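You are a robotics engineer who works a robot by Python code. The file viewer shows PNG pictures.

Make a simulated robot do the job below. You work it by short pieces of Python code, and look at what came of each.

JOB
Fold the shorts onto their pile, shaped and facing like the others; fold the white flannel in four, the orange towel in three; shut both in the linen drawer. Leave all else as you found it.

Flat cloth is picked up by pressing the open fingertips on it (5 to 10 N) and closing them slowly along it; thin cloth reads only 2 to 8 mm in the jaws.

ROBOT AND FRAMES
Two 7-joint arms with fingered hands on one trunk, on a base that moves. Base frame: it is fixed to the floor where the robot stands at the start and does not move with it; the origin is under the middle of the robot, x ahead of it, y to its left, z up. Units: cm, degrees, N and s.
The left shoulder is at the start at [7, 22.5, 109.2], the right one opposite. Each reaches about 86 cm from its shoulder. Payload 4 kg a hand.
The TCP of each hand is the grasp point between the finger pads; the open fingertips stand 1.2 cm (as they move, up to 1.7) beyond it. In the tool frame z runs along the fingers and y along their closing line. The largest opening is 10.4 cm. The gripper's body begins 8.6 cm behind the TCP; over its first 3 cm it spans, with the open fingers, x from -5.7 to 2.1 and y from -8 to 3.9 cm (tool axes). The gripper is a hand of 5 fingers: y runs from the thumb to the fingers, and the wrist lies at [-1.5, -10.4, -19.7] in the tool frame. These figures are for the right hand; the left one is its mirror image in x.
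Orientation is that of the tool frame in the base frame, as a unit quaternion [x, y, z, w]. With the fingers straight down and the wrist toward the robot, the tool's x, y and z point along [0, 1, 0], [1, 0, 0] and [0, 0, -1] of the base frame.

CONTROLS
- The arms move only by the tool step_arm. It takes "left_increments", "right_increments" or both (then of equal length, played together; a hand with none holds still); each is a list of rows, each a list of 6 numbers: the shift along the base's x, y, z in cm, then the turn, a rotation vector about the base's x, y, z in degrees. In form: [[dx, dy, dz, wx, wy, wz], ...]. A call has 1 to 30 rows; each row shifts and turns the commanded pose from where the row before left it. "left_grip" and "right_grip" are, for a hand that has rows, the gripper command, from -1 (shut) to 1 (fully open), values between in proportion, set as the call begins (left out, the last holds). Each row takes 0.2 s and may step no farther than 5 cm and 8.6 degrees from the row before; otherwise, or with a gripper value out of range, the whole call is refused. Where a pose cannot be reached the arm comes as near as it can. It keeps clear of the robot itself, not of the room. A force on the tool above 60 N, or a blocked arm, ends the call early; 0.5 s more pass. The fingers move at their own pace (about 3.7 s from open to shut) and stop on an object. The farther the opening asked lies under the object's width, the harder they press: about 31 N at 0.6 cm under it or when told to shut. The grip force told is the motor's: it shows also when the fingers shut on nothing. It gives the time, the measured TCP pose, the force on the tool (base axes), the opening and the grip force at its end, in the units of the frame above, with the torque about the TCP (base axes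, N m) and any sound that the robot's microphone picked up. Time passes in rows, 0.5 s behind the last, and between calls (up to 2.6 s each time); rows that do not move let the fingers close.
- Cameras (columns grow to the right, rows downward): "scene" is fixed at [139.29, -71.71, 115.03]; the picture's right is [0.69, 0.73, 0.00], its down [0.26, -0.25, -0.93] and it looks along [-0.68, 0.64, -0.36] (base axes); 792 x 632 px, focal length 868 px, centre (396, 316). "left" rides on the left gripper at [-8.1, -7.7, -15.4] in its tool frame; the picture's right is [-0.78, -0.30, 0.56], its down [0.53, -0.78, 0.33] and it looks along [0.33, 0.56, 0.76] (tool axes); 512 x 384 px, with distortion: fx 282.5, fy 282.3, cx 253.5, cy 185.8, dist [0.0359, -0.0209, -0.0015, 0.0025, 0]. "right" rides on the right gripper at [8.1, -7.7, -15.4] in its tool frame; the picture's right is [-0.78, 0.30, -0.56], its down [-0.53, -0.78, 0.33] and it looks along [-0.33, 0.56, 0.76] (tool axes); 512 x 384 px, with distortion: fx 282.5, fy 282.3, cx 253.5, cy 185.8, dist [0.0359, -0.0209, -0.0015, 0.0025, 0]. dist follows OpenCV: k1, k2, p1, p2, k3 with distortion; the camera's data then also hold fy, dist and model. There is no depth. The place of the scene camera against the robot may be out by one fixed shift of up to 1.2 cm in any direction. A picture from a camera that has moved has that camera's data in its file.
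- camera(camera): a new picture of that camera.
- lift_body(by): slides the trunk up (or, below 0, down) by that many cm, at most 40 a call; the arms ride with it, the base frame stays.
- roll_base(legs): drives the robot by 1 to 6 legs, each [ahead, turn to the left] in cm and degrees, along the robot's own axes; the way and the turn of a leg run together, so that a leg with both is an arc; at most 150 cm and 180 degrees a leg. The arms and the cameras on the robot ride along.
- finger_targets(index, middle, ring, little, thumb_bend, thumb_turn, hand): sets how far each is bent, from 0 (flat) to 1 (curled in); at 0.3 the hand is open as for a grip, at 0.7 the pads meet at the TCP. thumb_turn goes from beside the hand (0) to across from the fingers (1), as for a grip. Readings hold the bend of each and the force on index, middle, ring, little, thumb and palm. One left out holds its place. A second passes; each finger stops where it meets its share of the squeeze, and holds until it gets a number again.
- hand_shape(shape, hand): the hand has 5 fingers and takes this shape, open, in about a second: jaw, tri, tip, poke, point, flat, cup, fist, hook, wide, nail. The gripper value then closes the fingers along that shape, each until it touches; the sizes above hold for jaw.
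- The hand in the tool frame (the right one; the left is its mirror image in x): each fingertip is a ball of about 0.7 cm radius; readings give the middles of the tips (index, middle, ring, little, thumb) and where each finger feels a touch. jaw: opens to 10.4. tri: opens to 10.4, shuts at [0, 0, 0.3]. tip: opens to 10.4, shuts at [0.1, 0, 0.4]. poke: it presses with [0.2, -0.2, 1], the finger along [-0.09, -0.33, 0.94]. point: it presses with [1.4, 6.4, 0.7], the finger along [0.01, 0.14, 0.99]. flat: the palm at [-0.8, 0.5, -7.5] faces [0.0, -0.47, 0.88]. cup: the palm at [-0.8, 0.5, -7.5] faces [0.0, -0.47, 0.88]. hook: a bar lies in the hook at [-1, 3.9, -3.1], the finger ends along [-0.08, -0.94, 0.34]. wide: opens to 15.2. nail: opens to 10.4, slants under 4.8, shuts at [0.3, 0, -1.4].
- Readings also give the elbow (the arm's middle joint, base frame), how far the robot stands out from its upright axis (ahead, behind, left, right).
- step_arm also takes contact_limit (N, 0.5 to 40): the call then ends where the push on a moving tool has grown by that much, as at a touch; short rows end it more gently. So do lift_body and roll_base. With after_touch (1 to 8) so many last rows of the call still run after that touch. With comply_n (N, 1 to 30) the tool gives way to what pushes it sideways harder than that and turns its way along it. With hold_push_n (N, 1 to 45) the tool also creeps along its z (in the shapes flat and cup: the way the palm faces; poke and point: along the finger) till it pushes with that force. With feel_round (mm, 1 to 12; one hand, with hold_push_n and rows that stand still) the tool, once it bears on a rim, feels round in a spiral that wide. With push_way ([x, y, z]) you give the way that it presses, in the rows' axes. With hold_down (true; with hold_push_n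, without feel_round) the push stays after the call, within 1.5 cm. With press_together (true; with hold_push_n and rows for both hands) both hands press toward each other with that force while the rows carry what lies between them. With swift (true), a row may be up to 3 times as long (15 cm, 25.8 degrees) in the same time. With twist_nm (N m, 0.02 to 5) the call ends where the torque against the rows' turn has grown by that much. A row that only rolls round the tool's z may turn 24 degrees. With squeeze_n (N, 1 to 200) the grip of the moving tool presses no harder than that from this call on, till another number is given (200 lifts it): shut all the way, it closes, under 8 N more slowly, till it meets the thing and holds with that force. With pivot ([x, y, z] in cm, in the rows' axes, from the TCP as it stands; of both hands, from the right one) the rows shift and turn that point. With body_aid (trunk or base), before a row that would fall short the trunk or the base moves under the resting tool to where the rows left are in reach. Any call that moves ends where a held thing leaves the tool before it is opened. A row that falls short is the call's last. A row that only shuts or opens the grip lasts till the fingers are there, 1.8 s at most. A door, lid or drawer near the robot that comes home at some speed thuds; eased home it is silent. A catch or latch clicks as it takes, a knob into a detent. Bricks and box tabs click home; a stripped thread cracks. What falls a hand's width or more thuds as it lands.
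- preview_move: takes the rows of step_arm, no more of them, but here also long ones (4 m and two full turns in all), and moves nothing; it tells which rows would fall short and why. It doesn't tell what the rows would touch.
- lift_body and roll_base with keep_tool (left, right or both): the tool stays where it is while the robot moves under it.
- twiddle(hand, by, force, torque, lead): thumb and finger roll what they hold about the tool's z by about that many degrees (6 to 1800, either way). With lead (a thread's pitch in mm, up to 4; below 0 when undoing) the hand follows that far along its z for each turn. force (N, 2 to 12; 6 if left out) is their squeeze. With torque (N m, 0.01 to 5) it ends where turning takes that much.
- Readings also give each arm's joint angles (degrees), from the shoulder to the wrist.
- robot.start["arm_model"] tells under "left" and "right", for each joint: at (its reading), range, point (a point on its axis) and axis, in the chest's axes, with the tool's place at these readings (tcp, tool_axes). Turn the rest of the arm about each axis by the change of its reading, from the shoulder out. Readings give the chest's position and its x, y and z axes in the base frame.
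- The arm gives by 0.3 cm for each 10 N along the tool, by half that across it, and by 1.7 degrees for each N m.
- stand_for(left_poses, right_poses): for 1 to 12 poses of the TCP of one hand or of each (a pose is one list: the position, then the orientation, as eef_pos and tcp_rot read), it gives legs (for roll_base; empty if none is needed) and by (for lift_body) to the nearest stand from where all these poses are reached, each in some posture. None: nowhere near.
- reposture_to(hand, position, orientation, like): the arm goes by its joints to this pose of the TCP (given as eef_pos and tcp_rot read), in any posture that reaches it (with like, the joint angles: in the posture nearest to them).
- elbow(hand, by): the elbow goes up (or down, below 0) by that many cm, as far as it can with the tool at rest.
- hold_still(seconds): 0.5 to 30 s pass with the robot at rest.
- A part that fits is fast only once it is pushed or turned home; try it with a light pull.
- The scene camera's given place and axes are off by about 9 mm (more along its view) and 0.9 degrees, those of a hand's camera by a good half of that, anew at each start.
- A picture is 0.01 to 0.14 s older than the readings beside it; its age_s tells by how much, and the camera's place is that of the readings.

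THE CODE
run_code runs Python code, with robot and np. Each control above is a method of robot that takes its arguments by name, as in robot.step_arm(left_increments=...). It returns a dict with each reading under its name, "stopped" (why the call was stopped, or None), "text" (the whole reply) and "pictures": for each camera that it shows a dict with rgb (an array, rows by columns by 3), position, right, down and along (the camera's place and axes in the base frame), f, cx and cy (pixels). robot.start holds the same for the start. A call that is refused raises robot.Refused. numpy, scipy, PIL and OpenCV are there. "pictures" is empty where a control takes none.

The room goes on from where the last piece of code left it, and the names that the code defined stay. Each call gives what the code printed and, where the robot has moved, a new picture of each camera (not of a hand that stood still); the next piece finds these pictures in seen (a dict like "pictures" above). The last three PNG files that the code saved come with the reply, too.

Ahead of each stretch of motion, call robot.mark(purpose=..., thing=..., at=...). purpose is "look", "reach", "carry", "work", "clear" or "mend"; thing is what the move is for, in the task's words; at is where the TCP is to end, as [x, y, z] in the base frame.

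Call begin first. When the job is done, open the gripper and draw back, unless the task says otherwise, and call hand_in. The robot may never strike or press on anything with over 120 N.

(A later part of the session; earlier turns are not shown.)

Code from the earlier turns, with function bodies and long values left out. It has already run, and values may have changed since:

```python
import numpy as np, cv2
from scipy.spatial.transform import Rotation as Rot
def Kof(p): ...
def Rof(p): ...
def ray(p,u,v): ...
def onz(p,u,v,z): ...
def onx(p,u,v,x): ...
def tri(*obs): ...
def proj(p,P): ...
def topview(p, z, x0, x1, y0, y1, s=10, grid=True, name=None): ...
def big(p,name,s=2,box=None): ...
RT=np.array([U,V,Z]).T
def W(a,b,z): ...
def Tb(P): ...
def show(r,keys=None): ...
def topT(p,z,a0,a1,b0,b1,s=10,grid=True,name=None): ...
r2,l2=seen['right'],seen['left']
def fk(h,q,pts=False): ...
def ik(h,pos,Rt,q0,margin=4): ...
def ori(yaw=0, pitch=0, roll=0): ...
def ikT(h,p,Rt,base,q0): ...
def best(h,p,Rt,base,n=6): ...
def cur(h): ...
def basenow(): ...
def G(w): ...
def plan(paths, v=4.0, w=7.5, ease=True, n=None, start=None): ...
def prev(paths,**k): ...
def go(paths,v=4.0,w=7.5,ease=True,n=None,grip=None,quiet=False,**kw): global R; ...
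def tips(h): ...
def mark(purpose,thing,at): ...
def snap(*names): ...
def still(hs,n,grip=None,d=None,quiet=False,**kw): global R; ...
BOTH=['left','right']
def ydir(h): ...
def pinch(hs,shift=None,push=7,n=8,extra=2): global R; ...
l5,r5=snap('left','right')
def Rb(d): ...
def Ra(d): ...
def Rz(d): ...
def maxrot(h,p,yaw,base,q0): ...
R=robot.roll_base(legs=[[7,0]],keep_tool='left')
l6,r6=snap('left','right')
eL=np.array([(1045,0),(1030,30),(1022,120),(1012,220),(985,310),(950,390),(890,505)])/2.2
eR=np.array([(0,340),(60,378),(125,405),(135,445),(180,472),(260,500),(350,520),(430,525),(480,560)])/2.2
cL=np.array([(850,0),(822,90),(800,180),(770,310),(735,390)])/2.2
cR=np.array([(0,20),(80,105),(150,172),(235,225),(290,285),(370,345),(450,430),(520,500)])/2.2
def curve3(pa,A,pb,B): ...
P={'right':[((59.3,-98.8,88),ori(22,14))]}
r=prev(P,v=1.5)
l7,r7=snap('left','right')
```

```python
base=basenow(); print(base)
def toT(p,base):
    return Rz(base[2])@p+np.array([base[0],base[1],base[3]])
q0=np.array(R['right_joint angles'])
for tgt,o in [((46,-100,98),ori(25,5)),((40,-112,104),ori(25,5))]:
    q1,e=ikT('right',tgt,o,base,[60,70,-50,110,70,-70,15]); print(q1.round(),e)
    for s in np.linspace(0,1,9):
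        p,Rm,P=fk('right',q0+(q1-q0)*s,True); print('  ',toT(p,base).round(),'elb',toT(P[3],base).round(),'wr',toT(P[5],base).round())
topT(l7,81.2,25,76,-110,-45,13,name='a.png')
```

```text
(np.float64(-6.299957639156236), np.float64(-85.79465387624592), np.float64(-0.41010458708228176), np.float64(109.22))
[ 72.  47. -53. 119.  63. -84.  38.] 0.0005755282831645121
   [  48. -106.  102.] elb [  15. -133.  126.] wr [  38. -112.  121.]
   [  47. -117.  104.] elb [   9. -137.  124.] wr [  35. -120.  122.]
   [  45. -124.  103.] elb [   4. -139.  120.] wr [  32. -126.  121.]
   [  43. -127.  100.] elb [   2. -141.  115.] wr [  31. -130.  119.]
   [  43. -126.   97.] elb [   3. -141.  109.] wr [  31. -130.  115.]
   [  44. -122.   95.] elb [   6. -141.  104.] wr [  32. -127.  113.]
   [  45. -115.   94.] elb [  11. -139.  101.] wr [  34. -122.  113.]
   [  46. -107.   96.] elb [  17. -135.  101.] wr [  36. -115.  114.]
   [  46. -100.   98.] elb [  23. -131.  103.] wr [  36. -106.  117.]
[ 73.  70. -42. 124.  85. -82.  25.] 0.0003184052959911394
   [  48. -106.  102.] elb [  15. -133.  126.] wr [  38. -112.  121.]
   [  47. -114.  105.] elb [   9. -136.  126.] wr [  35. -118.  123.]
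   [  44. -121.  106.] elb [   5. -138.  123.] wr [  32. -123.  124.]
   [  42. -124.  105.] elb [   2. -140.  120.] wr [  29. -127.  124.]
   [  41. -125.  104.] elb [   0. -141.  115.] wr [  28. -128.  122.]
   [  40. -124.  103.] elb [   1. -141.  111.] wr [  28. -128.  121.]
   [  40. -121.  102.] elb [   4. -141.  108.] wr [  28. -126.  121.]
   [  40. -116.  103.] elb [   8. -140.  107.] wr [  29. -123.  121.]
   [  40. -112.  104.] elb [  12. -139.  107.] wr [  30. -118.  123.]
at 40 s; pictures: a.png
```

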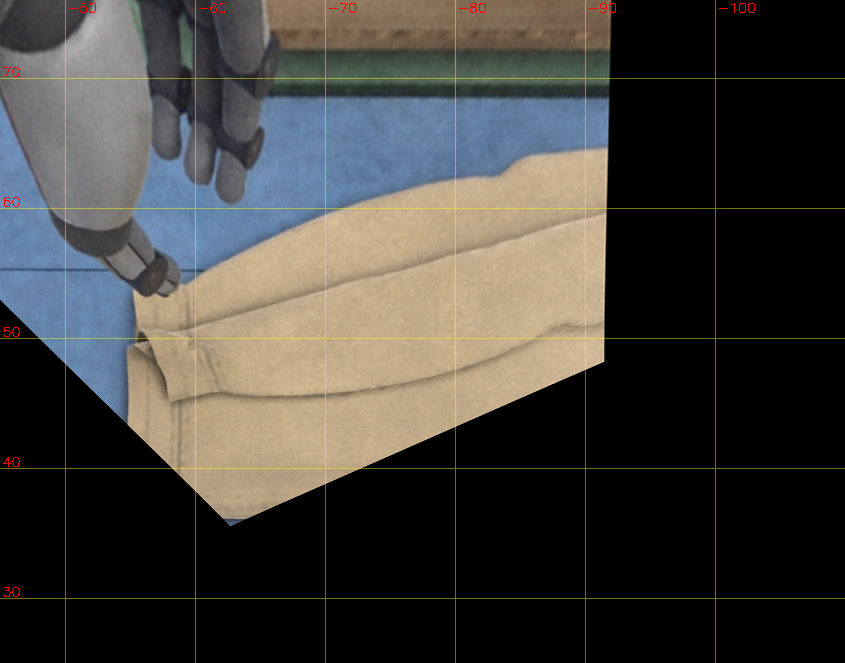

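```python
def quat(Rm): return Rot.from_matrix(RT@Rm).as_quat().tolist()
def tcp_for(h,pt,Rm,w,which='f'):
    # TCP so that the fingers' (or thumb's) contact is at pt (pt z = bottom of the ball)
    sx=1 if h=='right' else -1
    loc=np.array([-0.25*sx,w/2+0.7,0.38]) if which=='f' else np.array([0,-(w/2+0.8),0.3])
    return np.array(pt,float)+[0,0,0.7]-Rm@loc
oL=ori(0,-12); oR=ori(15,-12)
pR=tcp_for('right',(52.1,-92,81.2),oR,3.5); pL=tcp_for('left',(46.6,-68,81.2),oL,3.5); print(pL,pR)
mark('mend','shorts',pR)
q1,e=ikT('right',pR+[-2,-8,13],oR,base,[72,47,-53,119,63,-84,38]); print(q1,e)
R=robot.reposture_to(hand='right',position=W(*(pR+[-2,-8,13])).tolist(),orientation=quat(oR),like=q1.tolist()); show(R)
P={'left':[(pL+[0,0,4],oL),(pL+[0,0,1.2],oL)],'right':[(pR+[0,-1,5],oR),(pR+[0,0,1.2],oR)]}
r=prev(P,v=3)
if 'every row is in reach' in r['text']: go(P,v=3)
l8,r8=snap('left','right'); big(l8,'a.png',2); big(r8,'b.png',2)
```

```text
[ 44.28 -68.25  82.78] [ 49.8  -92.36  82.78]
[ 77.04  37.36 -58.27 103.49  66.83 -97.2   41.53] 0.00032746739818063057
stopped: None t 44.3
left T [ 50.03 -61.93  93.03] F [0.2  0.04 0.1 ] w 3.65 gf 0.0 ff [0.0, 0.0, 0.0, 0.0, 0.0, 0.1] q [68.6, 57.8, -55.4, 105.6, 74.7, -72.4, 13.7] elb [ 19.09 -36.43 103.2 ]
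right T [  47.87 -100.31   95.79] F [-0.96 -0.31  0.2 ] w 3.43 gf 0.1 ff [0.0, 0.1, 0.1, 0.0, 0.0, 0.1] q [76.3, 36.7, -56.8, 103.3, 66.1, -98.1, 40.9] elb [  27.28 -126.9   103.6 ]
base T [ -6.63 -85.58] hd -0.40000000000000036 chest z 109.08 out [63.0, 27.0, 57.0, 49.0]
8 rows: every row is in reach
left fingertips at the last pose, as now bent (base frame): [[99.0, -82.7, 83.1], [99.5, -81.0, 83.2], [99.9, -79.5, 83.5], [100.6, -78.1, 84.6], [94.3, -81.0, 84.2]]
right fingertips at the last pose, as now bent (base frame): [[99.4, -105.6, 83.1], [99.6, -107.3, 83.1], [99.8, -108.9, 83.4], [100.3, -110.4, 84.6], [94.6, -106.5, 84.2]]
stopped: None t 46.3
left T [ 44.31 -68.28  83.92] F [ 0.38  1.1  -0.4 ] w 3.65 gf 0.1 ff [0.1, 0.0, 0.0, 0.0, 0.0, 0.0] q [64.8, 47.4, -66.0, 115.2, 54.3, -89.6, 61.1] elb [ 22.71 -40.46  99.8 ]
right T [ 49.71 -92.35  83.95] F [-0.53 -1.34  0.7 ] w 3.43 gf 0.0 ff [0.1, 0.1, 0.0, 0.1, 0.0, 0.0] q [67.1, 25.9, -65.7, 96.2, 52.1, -87.9, 45.9] elb [  28.76 -121.37   98.  ]
base T [ -6.63 -85.58] hd -0.40000000000000036 chest z 109.13 out [63.0, 27.0, 53.0, 43.0]
at 46 s; pictures: scene, right, left, a.png, b.png
```

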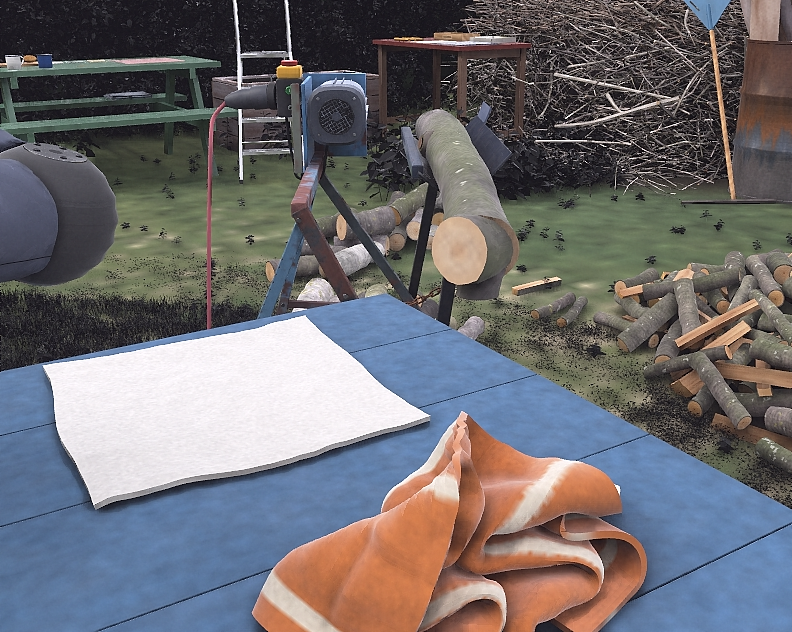

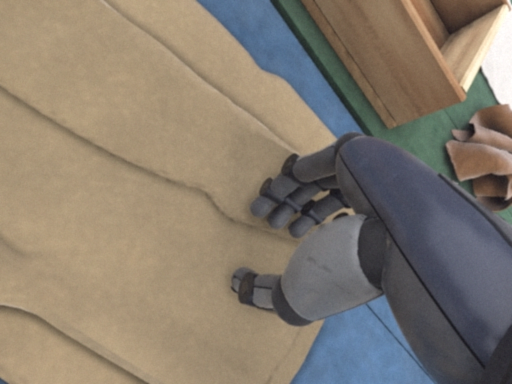

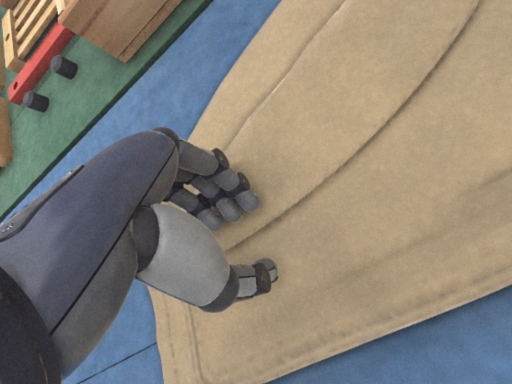

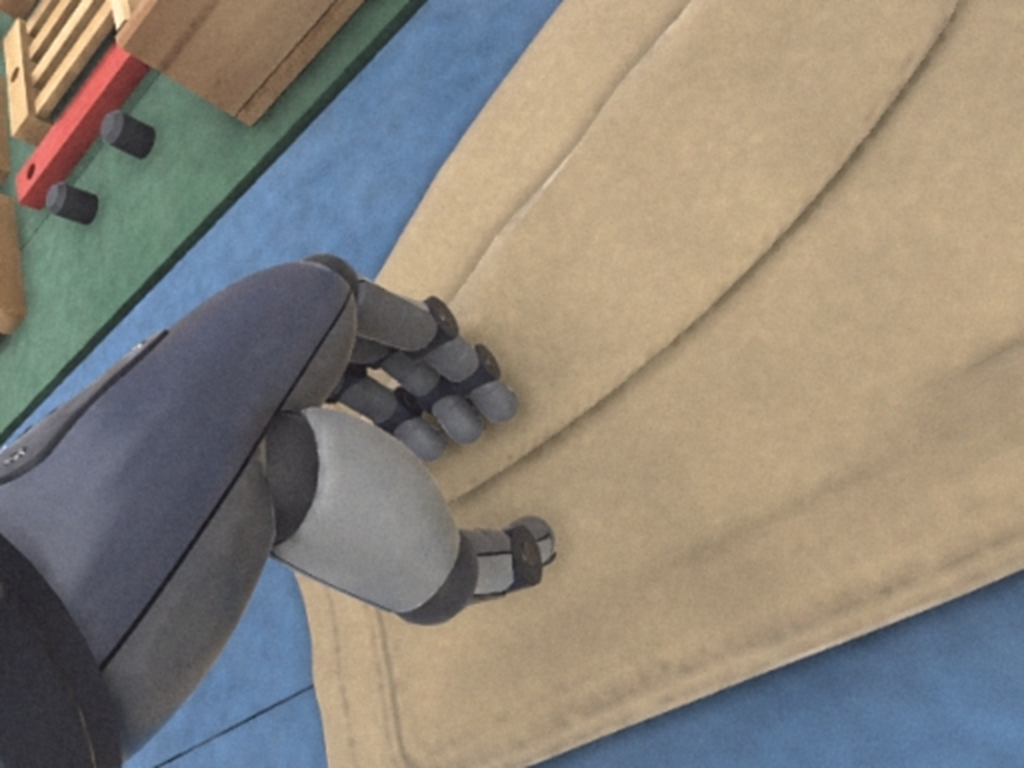

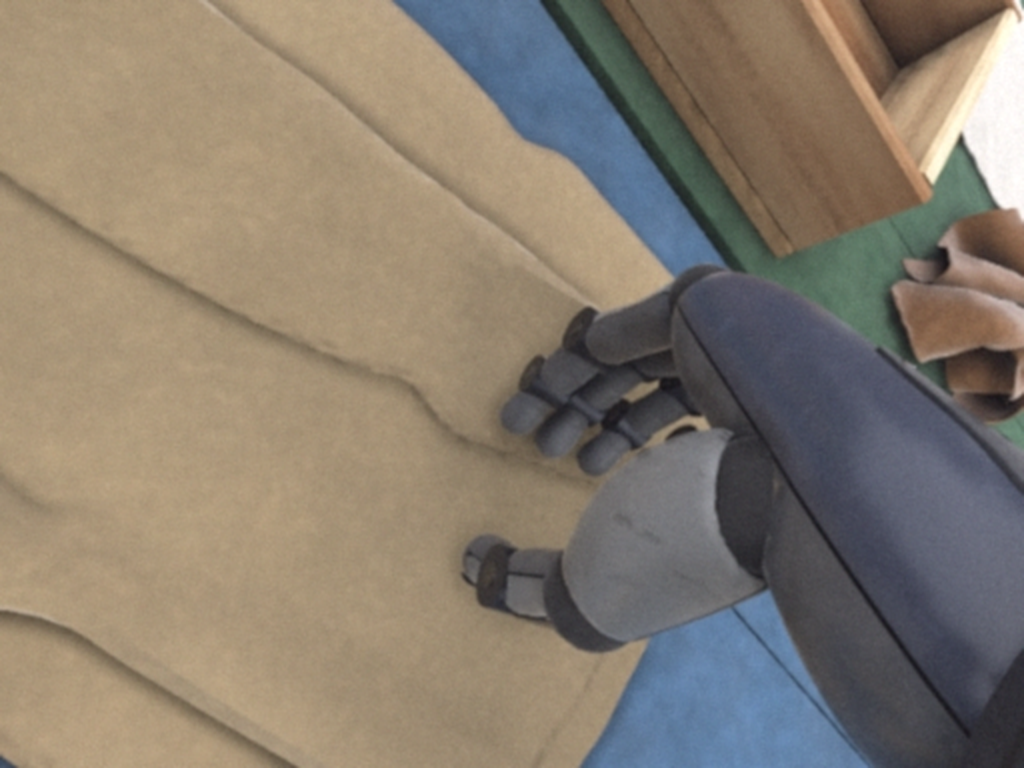

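```python
print([Tb(onz(l8,*uv,81.2))[:2] for uv in [(280,215),(255,234),(230,248)]],tips('left')[:2])
print([Tb(onz(r8,*uv,81.2))[:2] for uv in [(235,220),(265,229),(295,240)]],tips('right')[:2])
mark('mend','shorts',(55,-91,82.5))
go({'left':[(pL+[-0.2,0,0.2],oL)],'right':[(pR+[-0.1,0,0.2],oR)]},n=2,quiet=True)
still(BOTH,6,hold_push_n=3,push_way=[0,0,-1]); print(tips('left')[:2],tips('right')[:2])
nd=np.array([0.966,0.257,0])
still(BOTH,6,d={'left':nd*5,'right':nd*5},hold_push_n=3,push_way=[0,0,-1]); print(tips('left')[:2],tips('right')[:2])
l9,r9=snap('left','right'); topT(l9,81.2,28,72,-100,-48,15,name='a.png'); topT(r9,81.2,28,72,-110,-58,15,name='b.png')
```

```text
[array([ 45.6 , -69.65]), array([ 45.37, -67.12]), array([ 45.47, -64.58])] [[ 46.54 -68.91  83.06]
 [ 46.78 -67.15  83.13]]
[array([ 50.73, -91.33]), array([ 52.05, -93.69]), array([ 53.38, -96.41])] [[ 51.74 -91.21  83.15]
 [ 52.25 -92.85  83.02]]
stopped: None t 48.7
left T [ 44.06 -68.26  82.44] F [ 0.3  -0.45  0.1 ] w 3.65 gf 0.0 ff [0.1, 0.1, 0.0, 0.0, 0.0, 0.0] q [63.0, 47.7, -66.8, 115.4, 52.6, -88.1, 61.4] elb [ 22.37 -40.33  99.1 ]
right T [ 49.73 -92.43  82.46] F [-0.87 -1.21  0.5 ] w 3.43 gf 0.1 ff [0.0, 0.1, 0.0, 0.0, 0.0, 0.0] q [65.6, 26.1, -66.3, 95.8, 50.9, -86.3, 45.7] elb [  28.47 -121.43   97.3 ]
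base T [ -6.63 -85.58] hd -0.40000000000000036 chest z 109.13 out [63.0, 27.0, 53.0, 43.0]
[[ 46.29 -68.89  81.58]
 [ 46.53 -67.14  81.65]] [[ 51.77 -91.28  81.66]
 [ 52.28 -92.93  81.53]]
stopped: None t 50.4
left T [ 48.78 -67.05  82.24] F [-2.34 -1.01  3.3 ] w 3.43 gf 0.0 ff [0.0, 0.0, 0.1, 0.0, 0.0, 0.0] q [64.3, 45.0, -66.0, 104.7, 53.4, -84.5, 54.1] elb [ 23.55 -41.51  99.2 ]
right T [ 54.43 -91.15  82.22] F [-2.58 -0.85  2.1 ] w 3.54 gf 0.1 ff [0.1, 0.0, 0.0, 0.0, 0.0, 0.0] q [67.9, 20.0, -66.1, 82.3, 51.0, -82.6, 39.5] elb [  30.02 -118.14   98.  ]
base T [ -6.64 -85.58] hd -0.40000000000000036 chest z 109.13 out [68.0, 27.0, 52.0, 40.0]
[[ 51.01 -67.69  81.38]
 [ 51.04 -65.87  81.31]] [[ 56.47 -90.    81.42]
 [ 56.97 -91.65  81.29]]
at 50 s; pictures: scene, right, left, a.png, b.png
```

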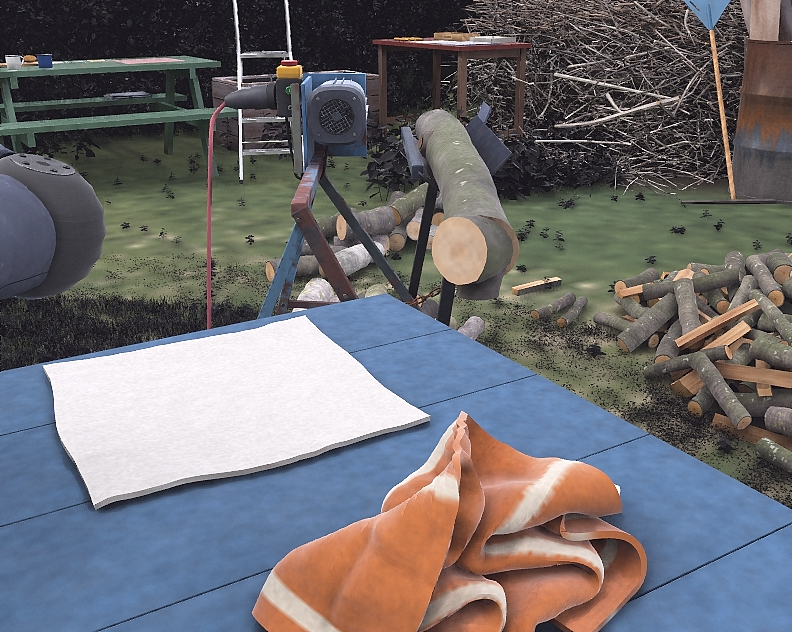

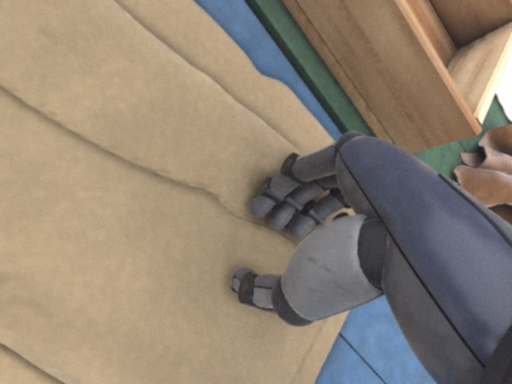

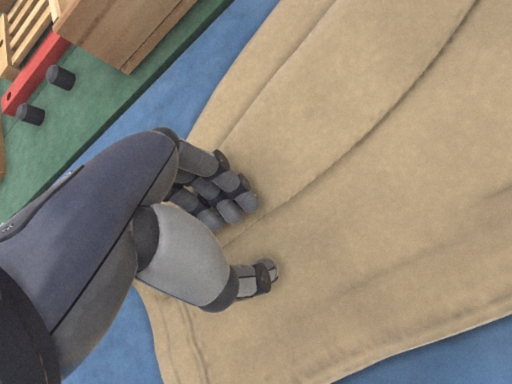

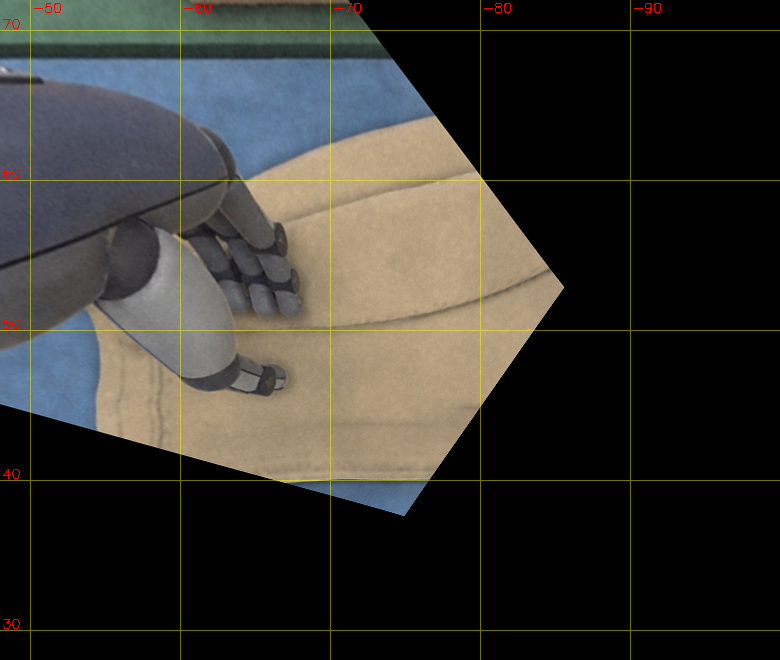

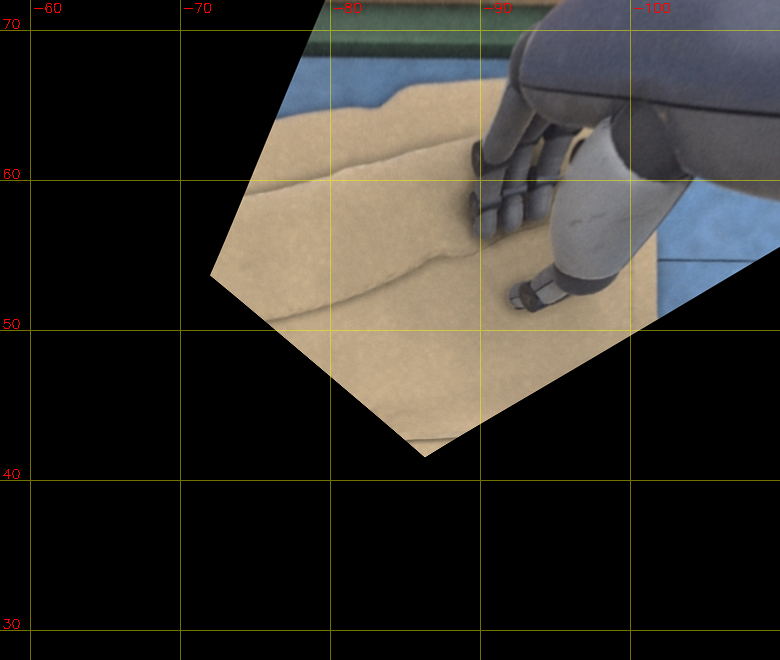

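```python
pL=tcp_for('left',(42.2,-64.5,80.9),oL,3.5); pR=tcp_for('right',(45.3,-92,80.9),oR,3.5)
mark('mend','shorts',pL-[13,0,0])
cl,cr=cur('left')[0],cur('right')[0]
P={'left':[(cl+[-.5,0,2.2],None),(pL+[.5,0,2.2],None),(pL+[0,0,-0.3],None)],'right':[(cr+[-.5,0,2.2],None),(pR+[.5,0,2.2],None),(pR+[0,0,-0.3],None)]}
r=prev(P,v=2)
if 'every row is in reach' in r['text']:
    go(P,v=2); still(BOTH,4,hold_push_n=5,push_way=[0,0,-1]); print(tips('left')[:2],tips('right')[:2])
l10,r10=snap('left','right'); topT(l10,81,28,72,-100,-48,15,name='a.png'); topT(r10,81,28,72,-110,-58,15,name='b.png')
```

```text
10 rows: every row is in reach
left fingertips at the last pose, as now bent (base frame): [[95.5, -78.2, 81.1], [95.9, -76.6, 81.1], [96.4, -75.0, 81.4], [97.1, -73.7, 82.6], [90.9, -76.6, 82.2]]
right fingertips at the last pose, as now bent (base frame): [[93.0, -104.2, 81.2], [93.2, -105.9, 81.2], [93.3, -107.5, 81.6], [93.9, -108.9, 82.7], [88.2, -105.0, 82.3]]
stopped: None t 52.9
left T [ 39.94 -64.7   82.16] F [0.27 0.67 2.5 ] w 3.52 gf 0.1 ff [0.0, 0.1, 0.1, 0.1, 0.1, 0.0] q [58.1, 57.3, -63.8, 124.4, 53.3, -85.9, 61.8] elb [ 17.92 -36.68  99.7 ]
right T [ 43.1  -92.35  82.13] F [-0.21 -1.89  1.8 ] w 3.39 gf 0.0 ff [0.0, 0.0, 0.0, 0.1, 0.1, 0.0] q [61.8, 30.1, -66.6, 110.7, 48.7, -91.3, 54.5] elb [  26.75 -123.44   95.9 ]
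base T [ -6.63 -85.58] hd -0.40000000000000036 chest z 109.17 out [56.0, 27.0, 57.0, 45.0]
stopped: None t 54.1
left T [ 39.99 -64.71  82.05] F [ 0.45 -0.21  5.2 ] w 3.52 gf 0.1 ff [0.0, 0.1, 0.1, 0.0, 0.0, 0.1] q [57.8, 57.4, -63.8, 124.4, 53.0, -85.6, 61.7] elb [ 17.82 -36.7   99.6 ]
right T [ 43.13 -92.29  81.99] F [-0.09 -1.96  5.2 ] w 3.34 gf 0.2 ff [0.0, 0.0, 0.1, 0.1, 0.0, 0.1] q [61.6, 30.0, -66.7, 110.7, 48.4, -91.0, 54.4] elb [  26.65 -123.46   95.8 ]
base T [ -6.63 -85.58] hd -0.40000000000000036 chest z 109.17 out [57.0, 27.0, 57.0, 45.0]
[[ 42.28 -65.26  81.21]
 [ 42.23 -63.64  81.22]] [[ 45.22 -91.16  81.1 ]
 [ 45.59 -92.81  81.06]]
at 54 s; pictures: scene, right, left, a.png, b.png
```

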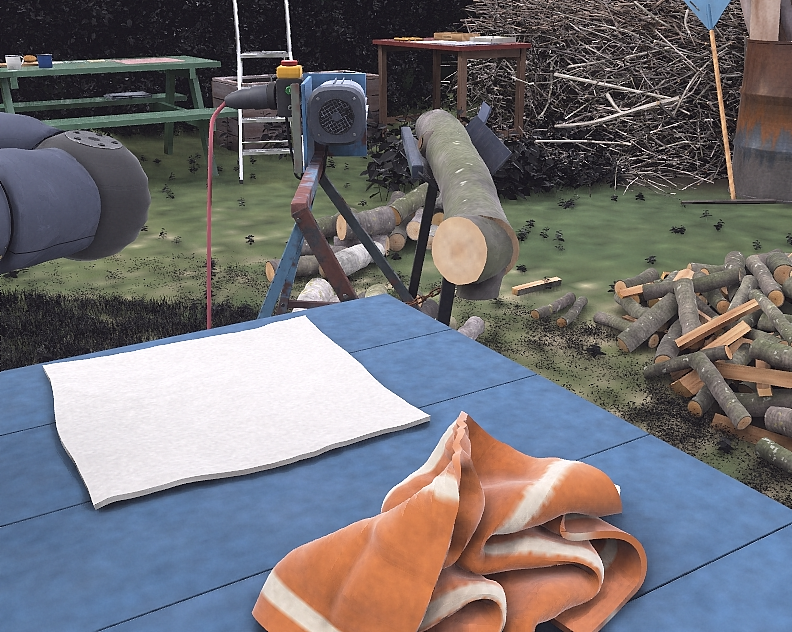

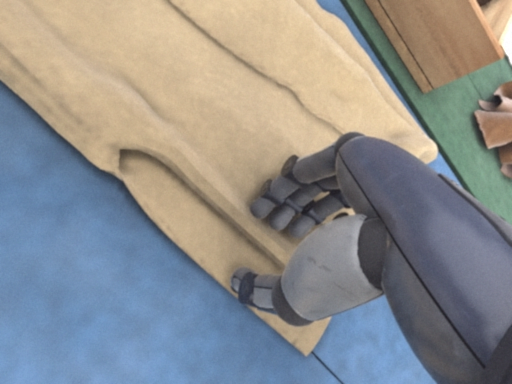

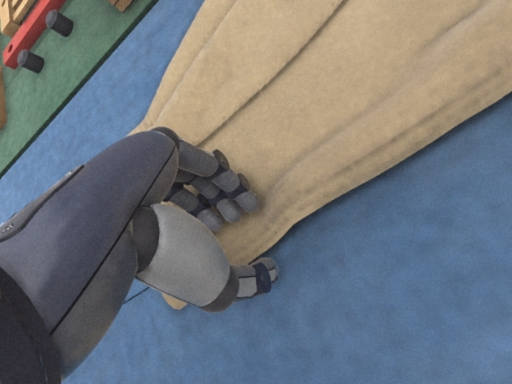

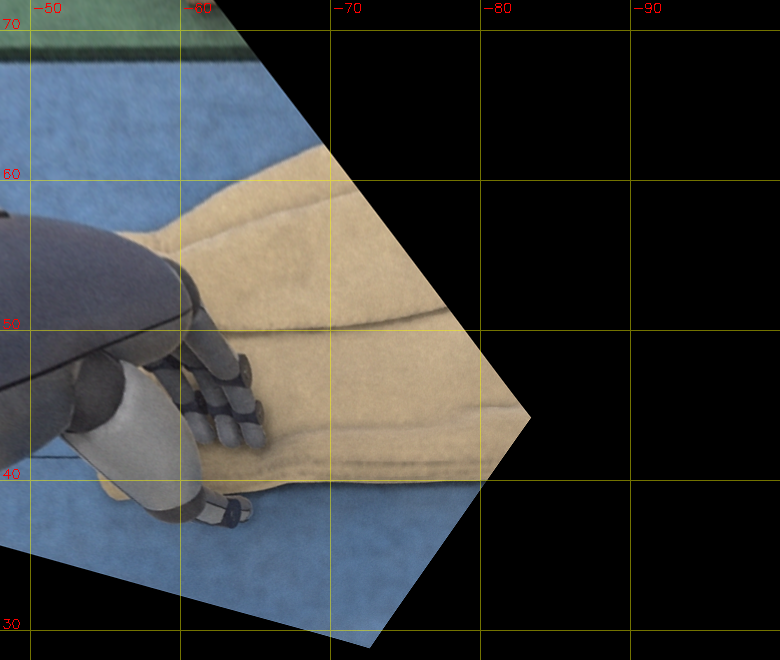

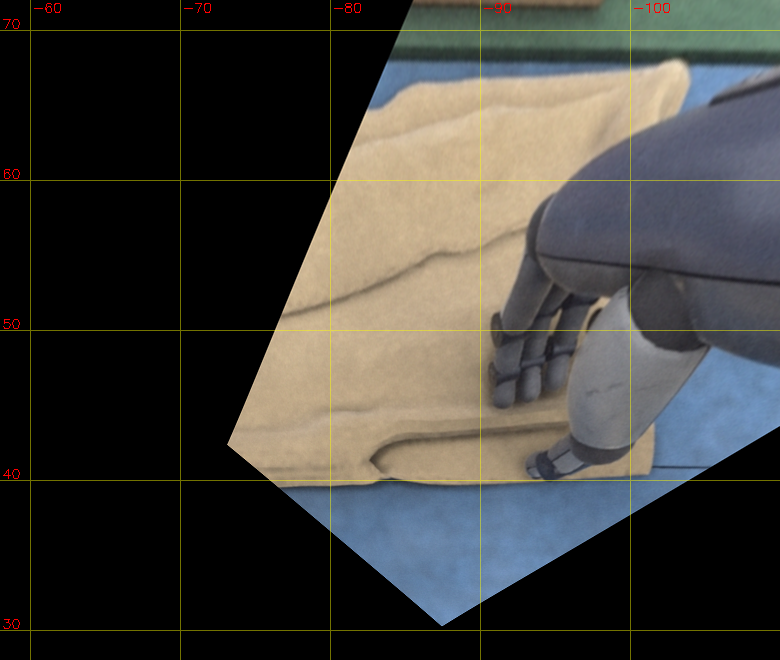

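```python
R=robot.roll_base(legs=[[-8,0]]); show(R)
still(BOTH,5,d={'left':[-6,0,0],'right':[-6,-0.5,0]},hold_push_n=5,push_way=[0,0,-1])
cl,cr=cur('left')[0],cur('right')[0]
oL2=ori(8,2); oR2=ori(18,2)
go({'left':[(cl+[0.3,0,3],None),((36,-66.5,88),oL2)],'right':[(cr+[0.3,0,3],None),((41,-93,88),oR2)]},v=2.5)
l11,r11=snap('left','right'); topT(l11,81.1,18,62,-100,-48,15,name='a.png'); topT(r11,81.1,18,62,-110,-58,15,name='b.png')
```

```text
stopped: None t 55.8
left T [ 32.11 -64.67  82.03] F [-0.43 -0.4   4.  ] w 3.43 gf 0.0 ff [0.0, 0.0, 0.0, 0.0, 0.0, 0.0] q [57.8, 57.4, -63.8, 124.4, 53.1, -85.7, 61.7] elb [ 10.03 -36.61  99.6 ]
right T [ 35.29 -92.24  81.98] F [-1.94 -0.    5.2 ] w 3.37 gf 0.0 ff [0.0, 0.0, 0.0, 0.0, 0.1, 0.1] q [61.6, 30.0, -66.7, 110.7, 48.4, -91.0, 54.4] elb [  18.88 -123.47   95.8 ]
base T [-14.15 -86.  ] hd -0.5 chest z 109.16 out [56.0, 27.0, 57.0, 45.0]
stopped: None t 57.3
left T [ 26.36 -64.66  82.07] F [3.44 0.63 5.4 ] w 3.41 gf 0.0 ff [0.0, 0.0, 0.0, 0.0, 0.0, 0.0] q [54.1, 62.9, -63.4, 136.5, 50.9, -87.1, 68.4] elb [  7.21 -34.86 100.19]
right T [ 29.47 -92.73  82.  ] F [1.85 0.9  6.2 ] w 3.41 gf 0.1 ff [0.0, 0.1, 0.0, 0.0, 0.0, 0.1] q [58.4, 33.2, -67.0, 123.3, 46.5, -95.8, 61.6] elb [  17.37 -125.02   94.8 ]
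base T [-14.15 -86.  ] hd -0.5 chest z 109.16 out [51.0, 27.0, 58.0, 46.0]
stopped: None t 59.4
left T [ 35.82 -66.46  87.77] F [ 0.31 -0.04 -0.1 ] w 3.61 gf 0.2 ff [0.0, 0.1, 0.0, 0.0, 0.0, 0.0] q [63.1, 51.8, -62.8, 127.3, 42.6, -94.1, 72.7] elb [ 13.12 -38.62 100.1 ]
right T [ 40.89 -92.99  87.88] F [-0.98 -0.21 -0.6 ] w 3.48 gf 0.0 ff [0.1, 0.0, 0.0, 0.0, 0.0, 0.0] q [65.0, 32.8, -62.9, 110.9, 44.6, -83.6, 48.7] elb [  18.98 -124.88   97.9 ]
base T [-14.15 -86.  ] hd -0.5 chest z 109.16 out [62.0, 27.0, 55.0, 46.0]
at 59 s; pictures: scene, right, left, a.png, b.png
```

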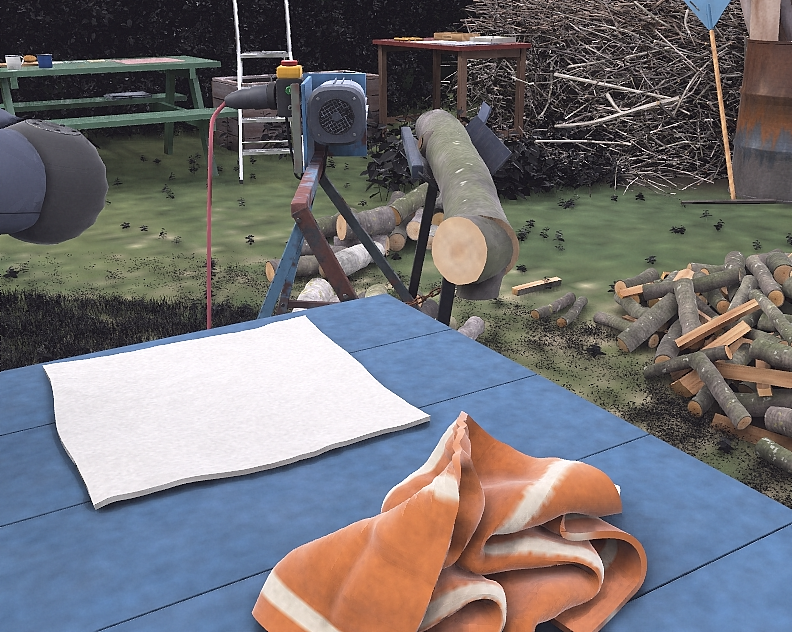

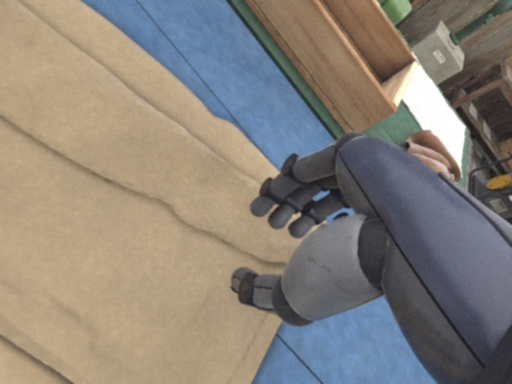

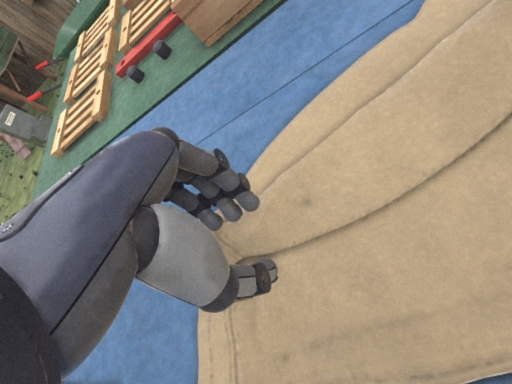

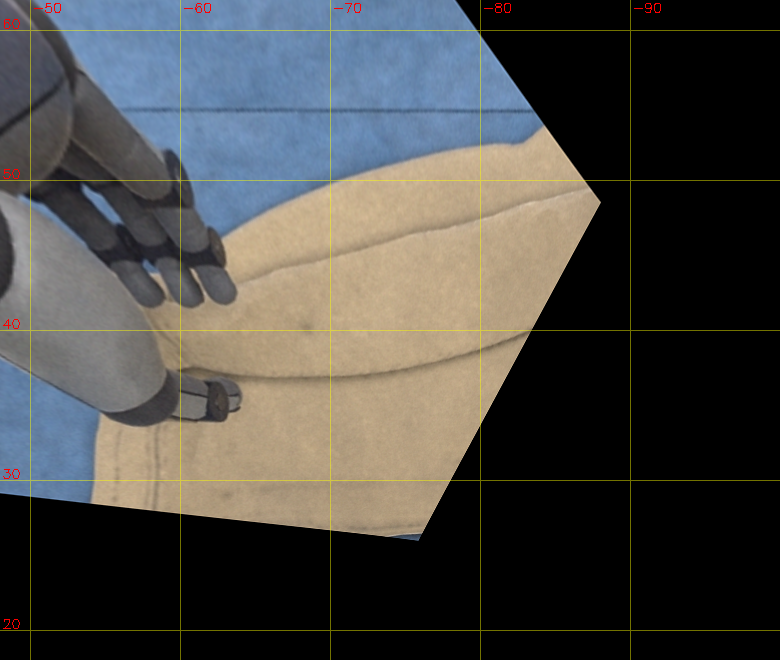

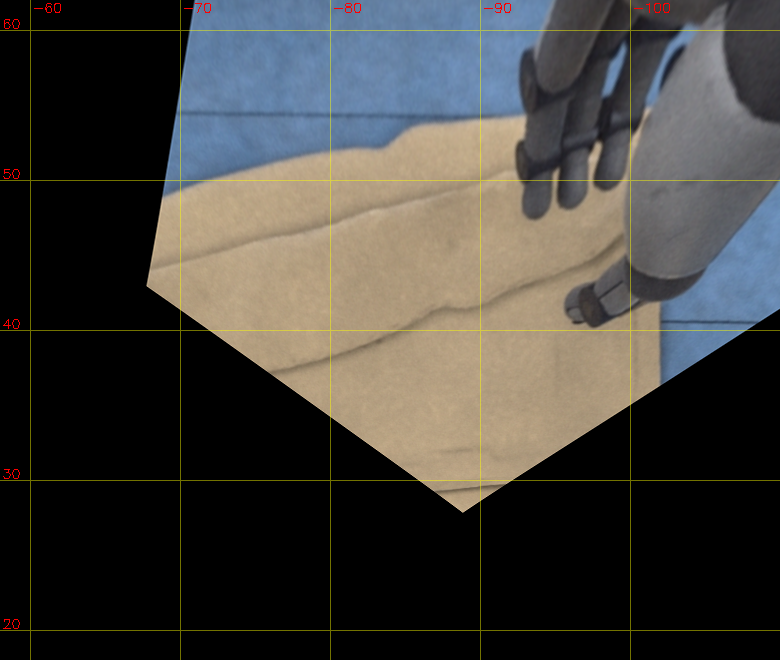

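```python
def spread(hs,w0,w1=10.4,push=7,rate=2.8):
    global R
    n=int(round((w1-w0)/rate/0.2)); a={}
    for h in hs:
        row=np.r_[RT@ydir(h)*(w1-w0)/2/n,0,0,0].tolist(); a[h+'_increments']=[row]*n+[[0]*6]; a[h+'_grip']=G(w1)
    R=robot.step_arm(**a,hold_push_n=push,push_way=[0,0,-1]); show(R)
oL2=ori(10,2.5); oR2=ori(18,2.5)
pL=tcp_for('left',(37.9,-66.5,80.75),oL2,1.4); pR=tcp_for('right',(43.3,-91.5,80.75),oR2,1.4)
mark('mend','shorts',pL+[4.5,0,0])
go({'left':[(pL+[0,0,2.5],oL2),(pL,oL2)],'right':[(pR+[0,0,2.5],oR2),(pR,oR2)]},v=1.6,grip={'left':1.4,'right':1.4})
still(BOTH,4,hold_push_n=7,push_way=[0,0,-1]); print(tips('left')[[0,1,4]],tips('right')[[0,1,4]])
spread(BOTH,1.4); print(tips('left')[[0,1,4]],tips('right')[[0,1,4]])
l12,r12=snap('left','right'); topT(l12,81.1,18,62,-100,-48,15,name='a.png'); topT(r12,81.1,18,62,-110,-58,15,name='b.png')
```

```text
stopped: None t 61.2
left T [ 36.55 -66.96  81.79] F [ 0.67 -1.7   0.9 ] w 1.43 gf 0.1 ff [0.0, 0.0, 0.1, 0.0, 0.0, 0.1] q [56.3, 49.9, -67.3, 124.5, 31.5, -89.6, 76.4] elb [ 12.46 -39.37  97.2 ]
right T [ 41.9  -91.69  81.81] F [0.27 0.67 2.  ] w 1.32 gf 0.1 ff [0.1, 0.0, 0.0, 0.1, 0.0, 0.0] q [59.2, 30.8, -66.3, 106.6, 36.7, -76.9, 49.2] elb [  18.14 -123.83   94.9 ]
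base T [-14.15 -86.  ] hd -0.5 chest z 109.16 out [62.0, 27.0, 54.0, 45.0]
stopped: None t 62.6
left T [ 36.52 -66.96  81.67] F [-0.57 -1.14  6.1 ] w 1.47 gf 0.2 ff [0.1, 0.1, 0.0, 0.0, 0.1, 0.1] q [56.0, 50.0, -67.4, 124.4, 31.0, -89.4, 76.5] elb [ 12.46 -39.37  97.1 ]
right T [ 41.88 -91.69  81.61] F [1.29 0.17 6.1 ] w 1.63 gf 4.2 ff [0.0, 0.0, 0.0, 0.0, 0.1, 0.0] q [58.7, 31.0, -66.4, 106.8, 35.9, -76.2, 49.2] elb [  17.95 -123.88   94.7 ]
base T [-14.15 -86.  ] hd -0.5 chest z 109.16 out [62.0, 27.0, 54.0, 45.0]
[[ 38.05 -67.3   81.34]
 [ 37.75 -65.58  81.37]
 [ 35.15 -67.26  81.3 ]] [[ 42.95 -90.7   81.33]
 [ 43.5  -92.31  81.28]
 [ 40.44 -92.1   81.33]]
stopped: None t 66.5
left T [ 40.8  -66.32  81.44] F [-2.6   0.67  5.  ] w 10.21 gf 0.1 ff [0.0, 0.1, 0.0, 0.0, 0.0, 0.0] q [57.6, 47.4, -66.1, 115.0, 33.3, -85.0, 71.1] elb [ 13.59 -40.36  97.2 ]
right T [ 46.06 -90.29  81.48] F [-2.67 -1.39  6.7 ] w 9.77 gf 0.2 ff [0.0, 0.1, 0.0, 0.0, 0.0, 0.0] q [61.0, 25.6, -66.1, 95.8, 37.3, -73.0, 44.7] elb [  19.72 -121.15   95.1 ]
base T [-14.15 -86.  ] hd -0.5 chest z 109.16 out [68.0, 27.0, 53.0, 43.0]
[[ 46.71 -65.87  81.31]
 [ 46.48 -64.21  81.29]
 [ 34.98 -67.26  81.04]] [[ 51.43 -87.94  81.45]
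 [ 52.13 -89.49  81.41]
 [ 40.49 -92.13  80.96]]
at 67 s; pictures: scene, right, left, a.png, b.png
```

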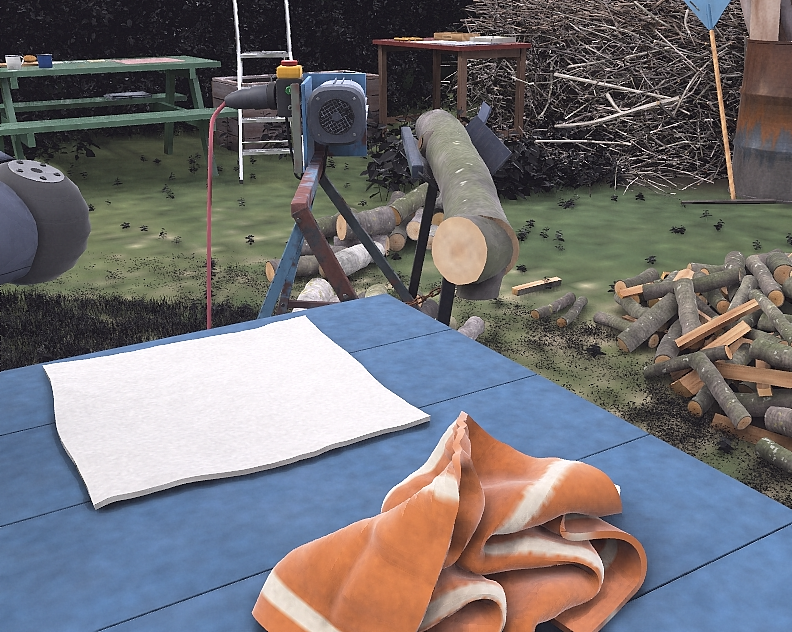

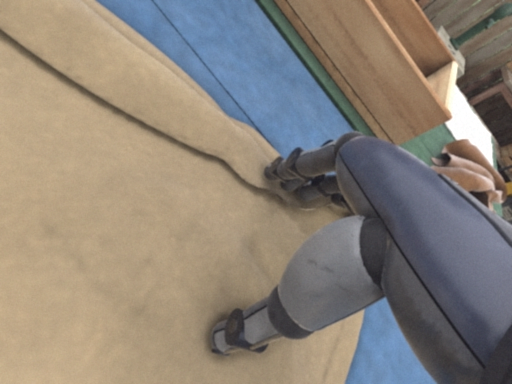

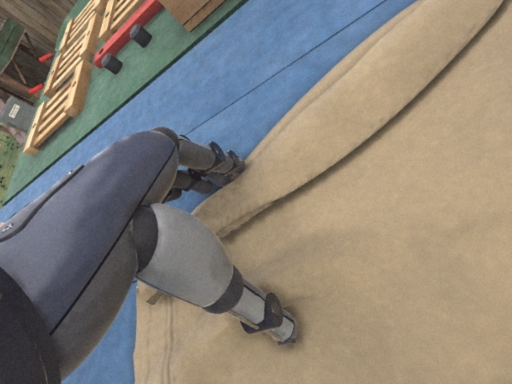

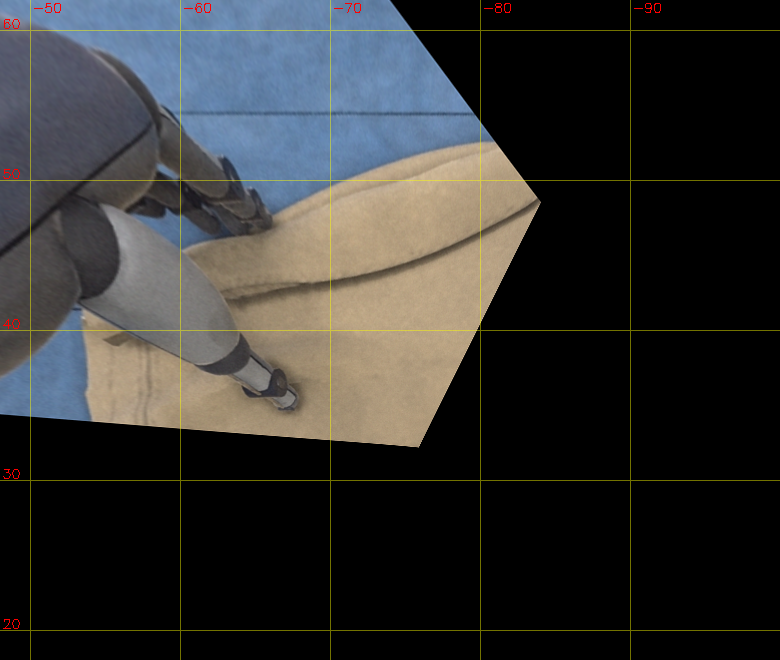

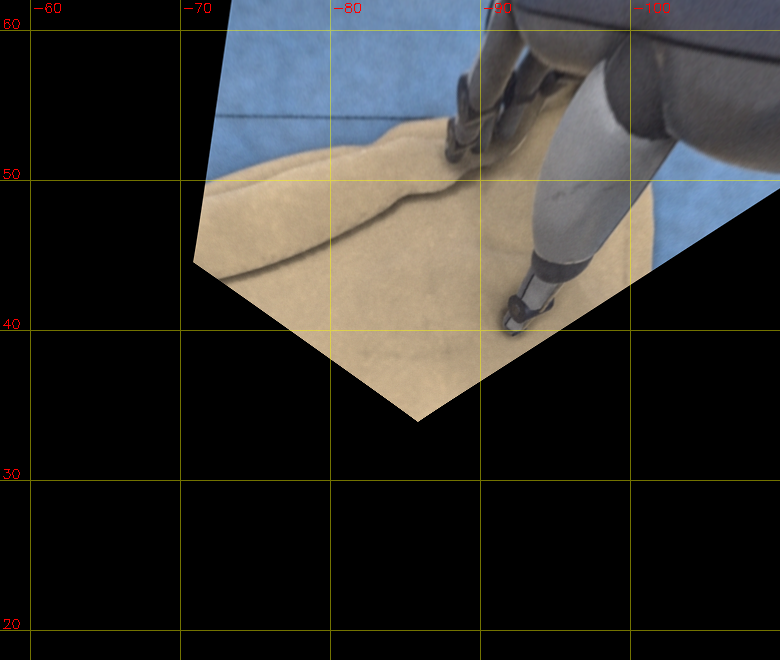

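```python
cl,cr=cur('left')[0],cur('right')[0]
mark('mend','shorts',(43,-69,87))
go({'left':[(cl+[0,0,2.5],None)],'right':[(cr+[0,0,2.5],None)]},v=1.5,quiet=True)
go({'left':[((43,-69,87),None)],'right':[((48,-90,87),None)]},n=13,grip={'left':1.4,'right':1.4})
l13,r13=snap('left','right'); topT(l13,81.1,18,62,-100,-48,15,name='a.png'); topT(r13,81.1,18,62,-110,-58,15,name='b.png')
```

```text
stopped: None t 71.0
left T [ 42.99 -68.94  86.94] F [-0.34  0.64 -1.  ] w 1.54 gf 0.0 ff [0.0, 0.0, 0.0, 0.0, 0.0, 0.1] q [64.3, 41.2, -63.4, 112.0, 37.2, -92.2, 68.7] elb [ 17.03 -43.1   98.7 ]
right T [ 48.02 -89.91  86.97] F [-1.47 -0.31  0.5 ] w 1.45 gf 0.0 ff [0.1, 0.0, 0.0, 0.1, 0.1, 0.0] q [66.7, 23.3, -63.0, 92.9, 42.2, -77.3, 41.5] elb [  21.51 -119.95   97.7 ]
base T [-14.15 -86.  ] hd -0.5 chest z 109.16 out [68.0, 27.0, 50.0, 42.0]
at 71 s; pictures: scene, right, left, a.png, b.png
```

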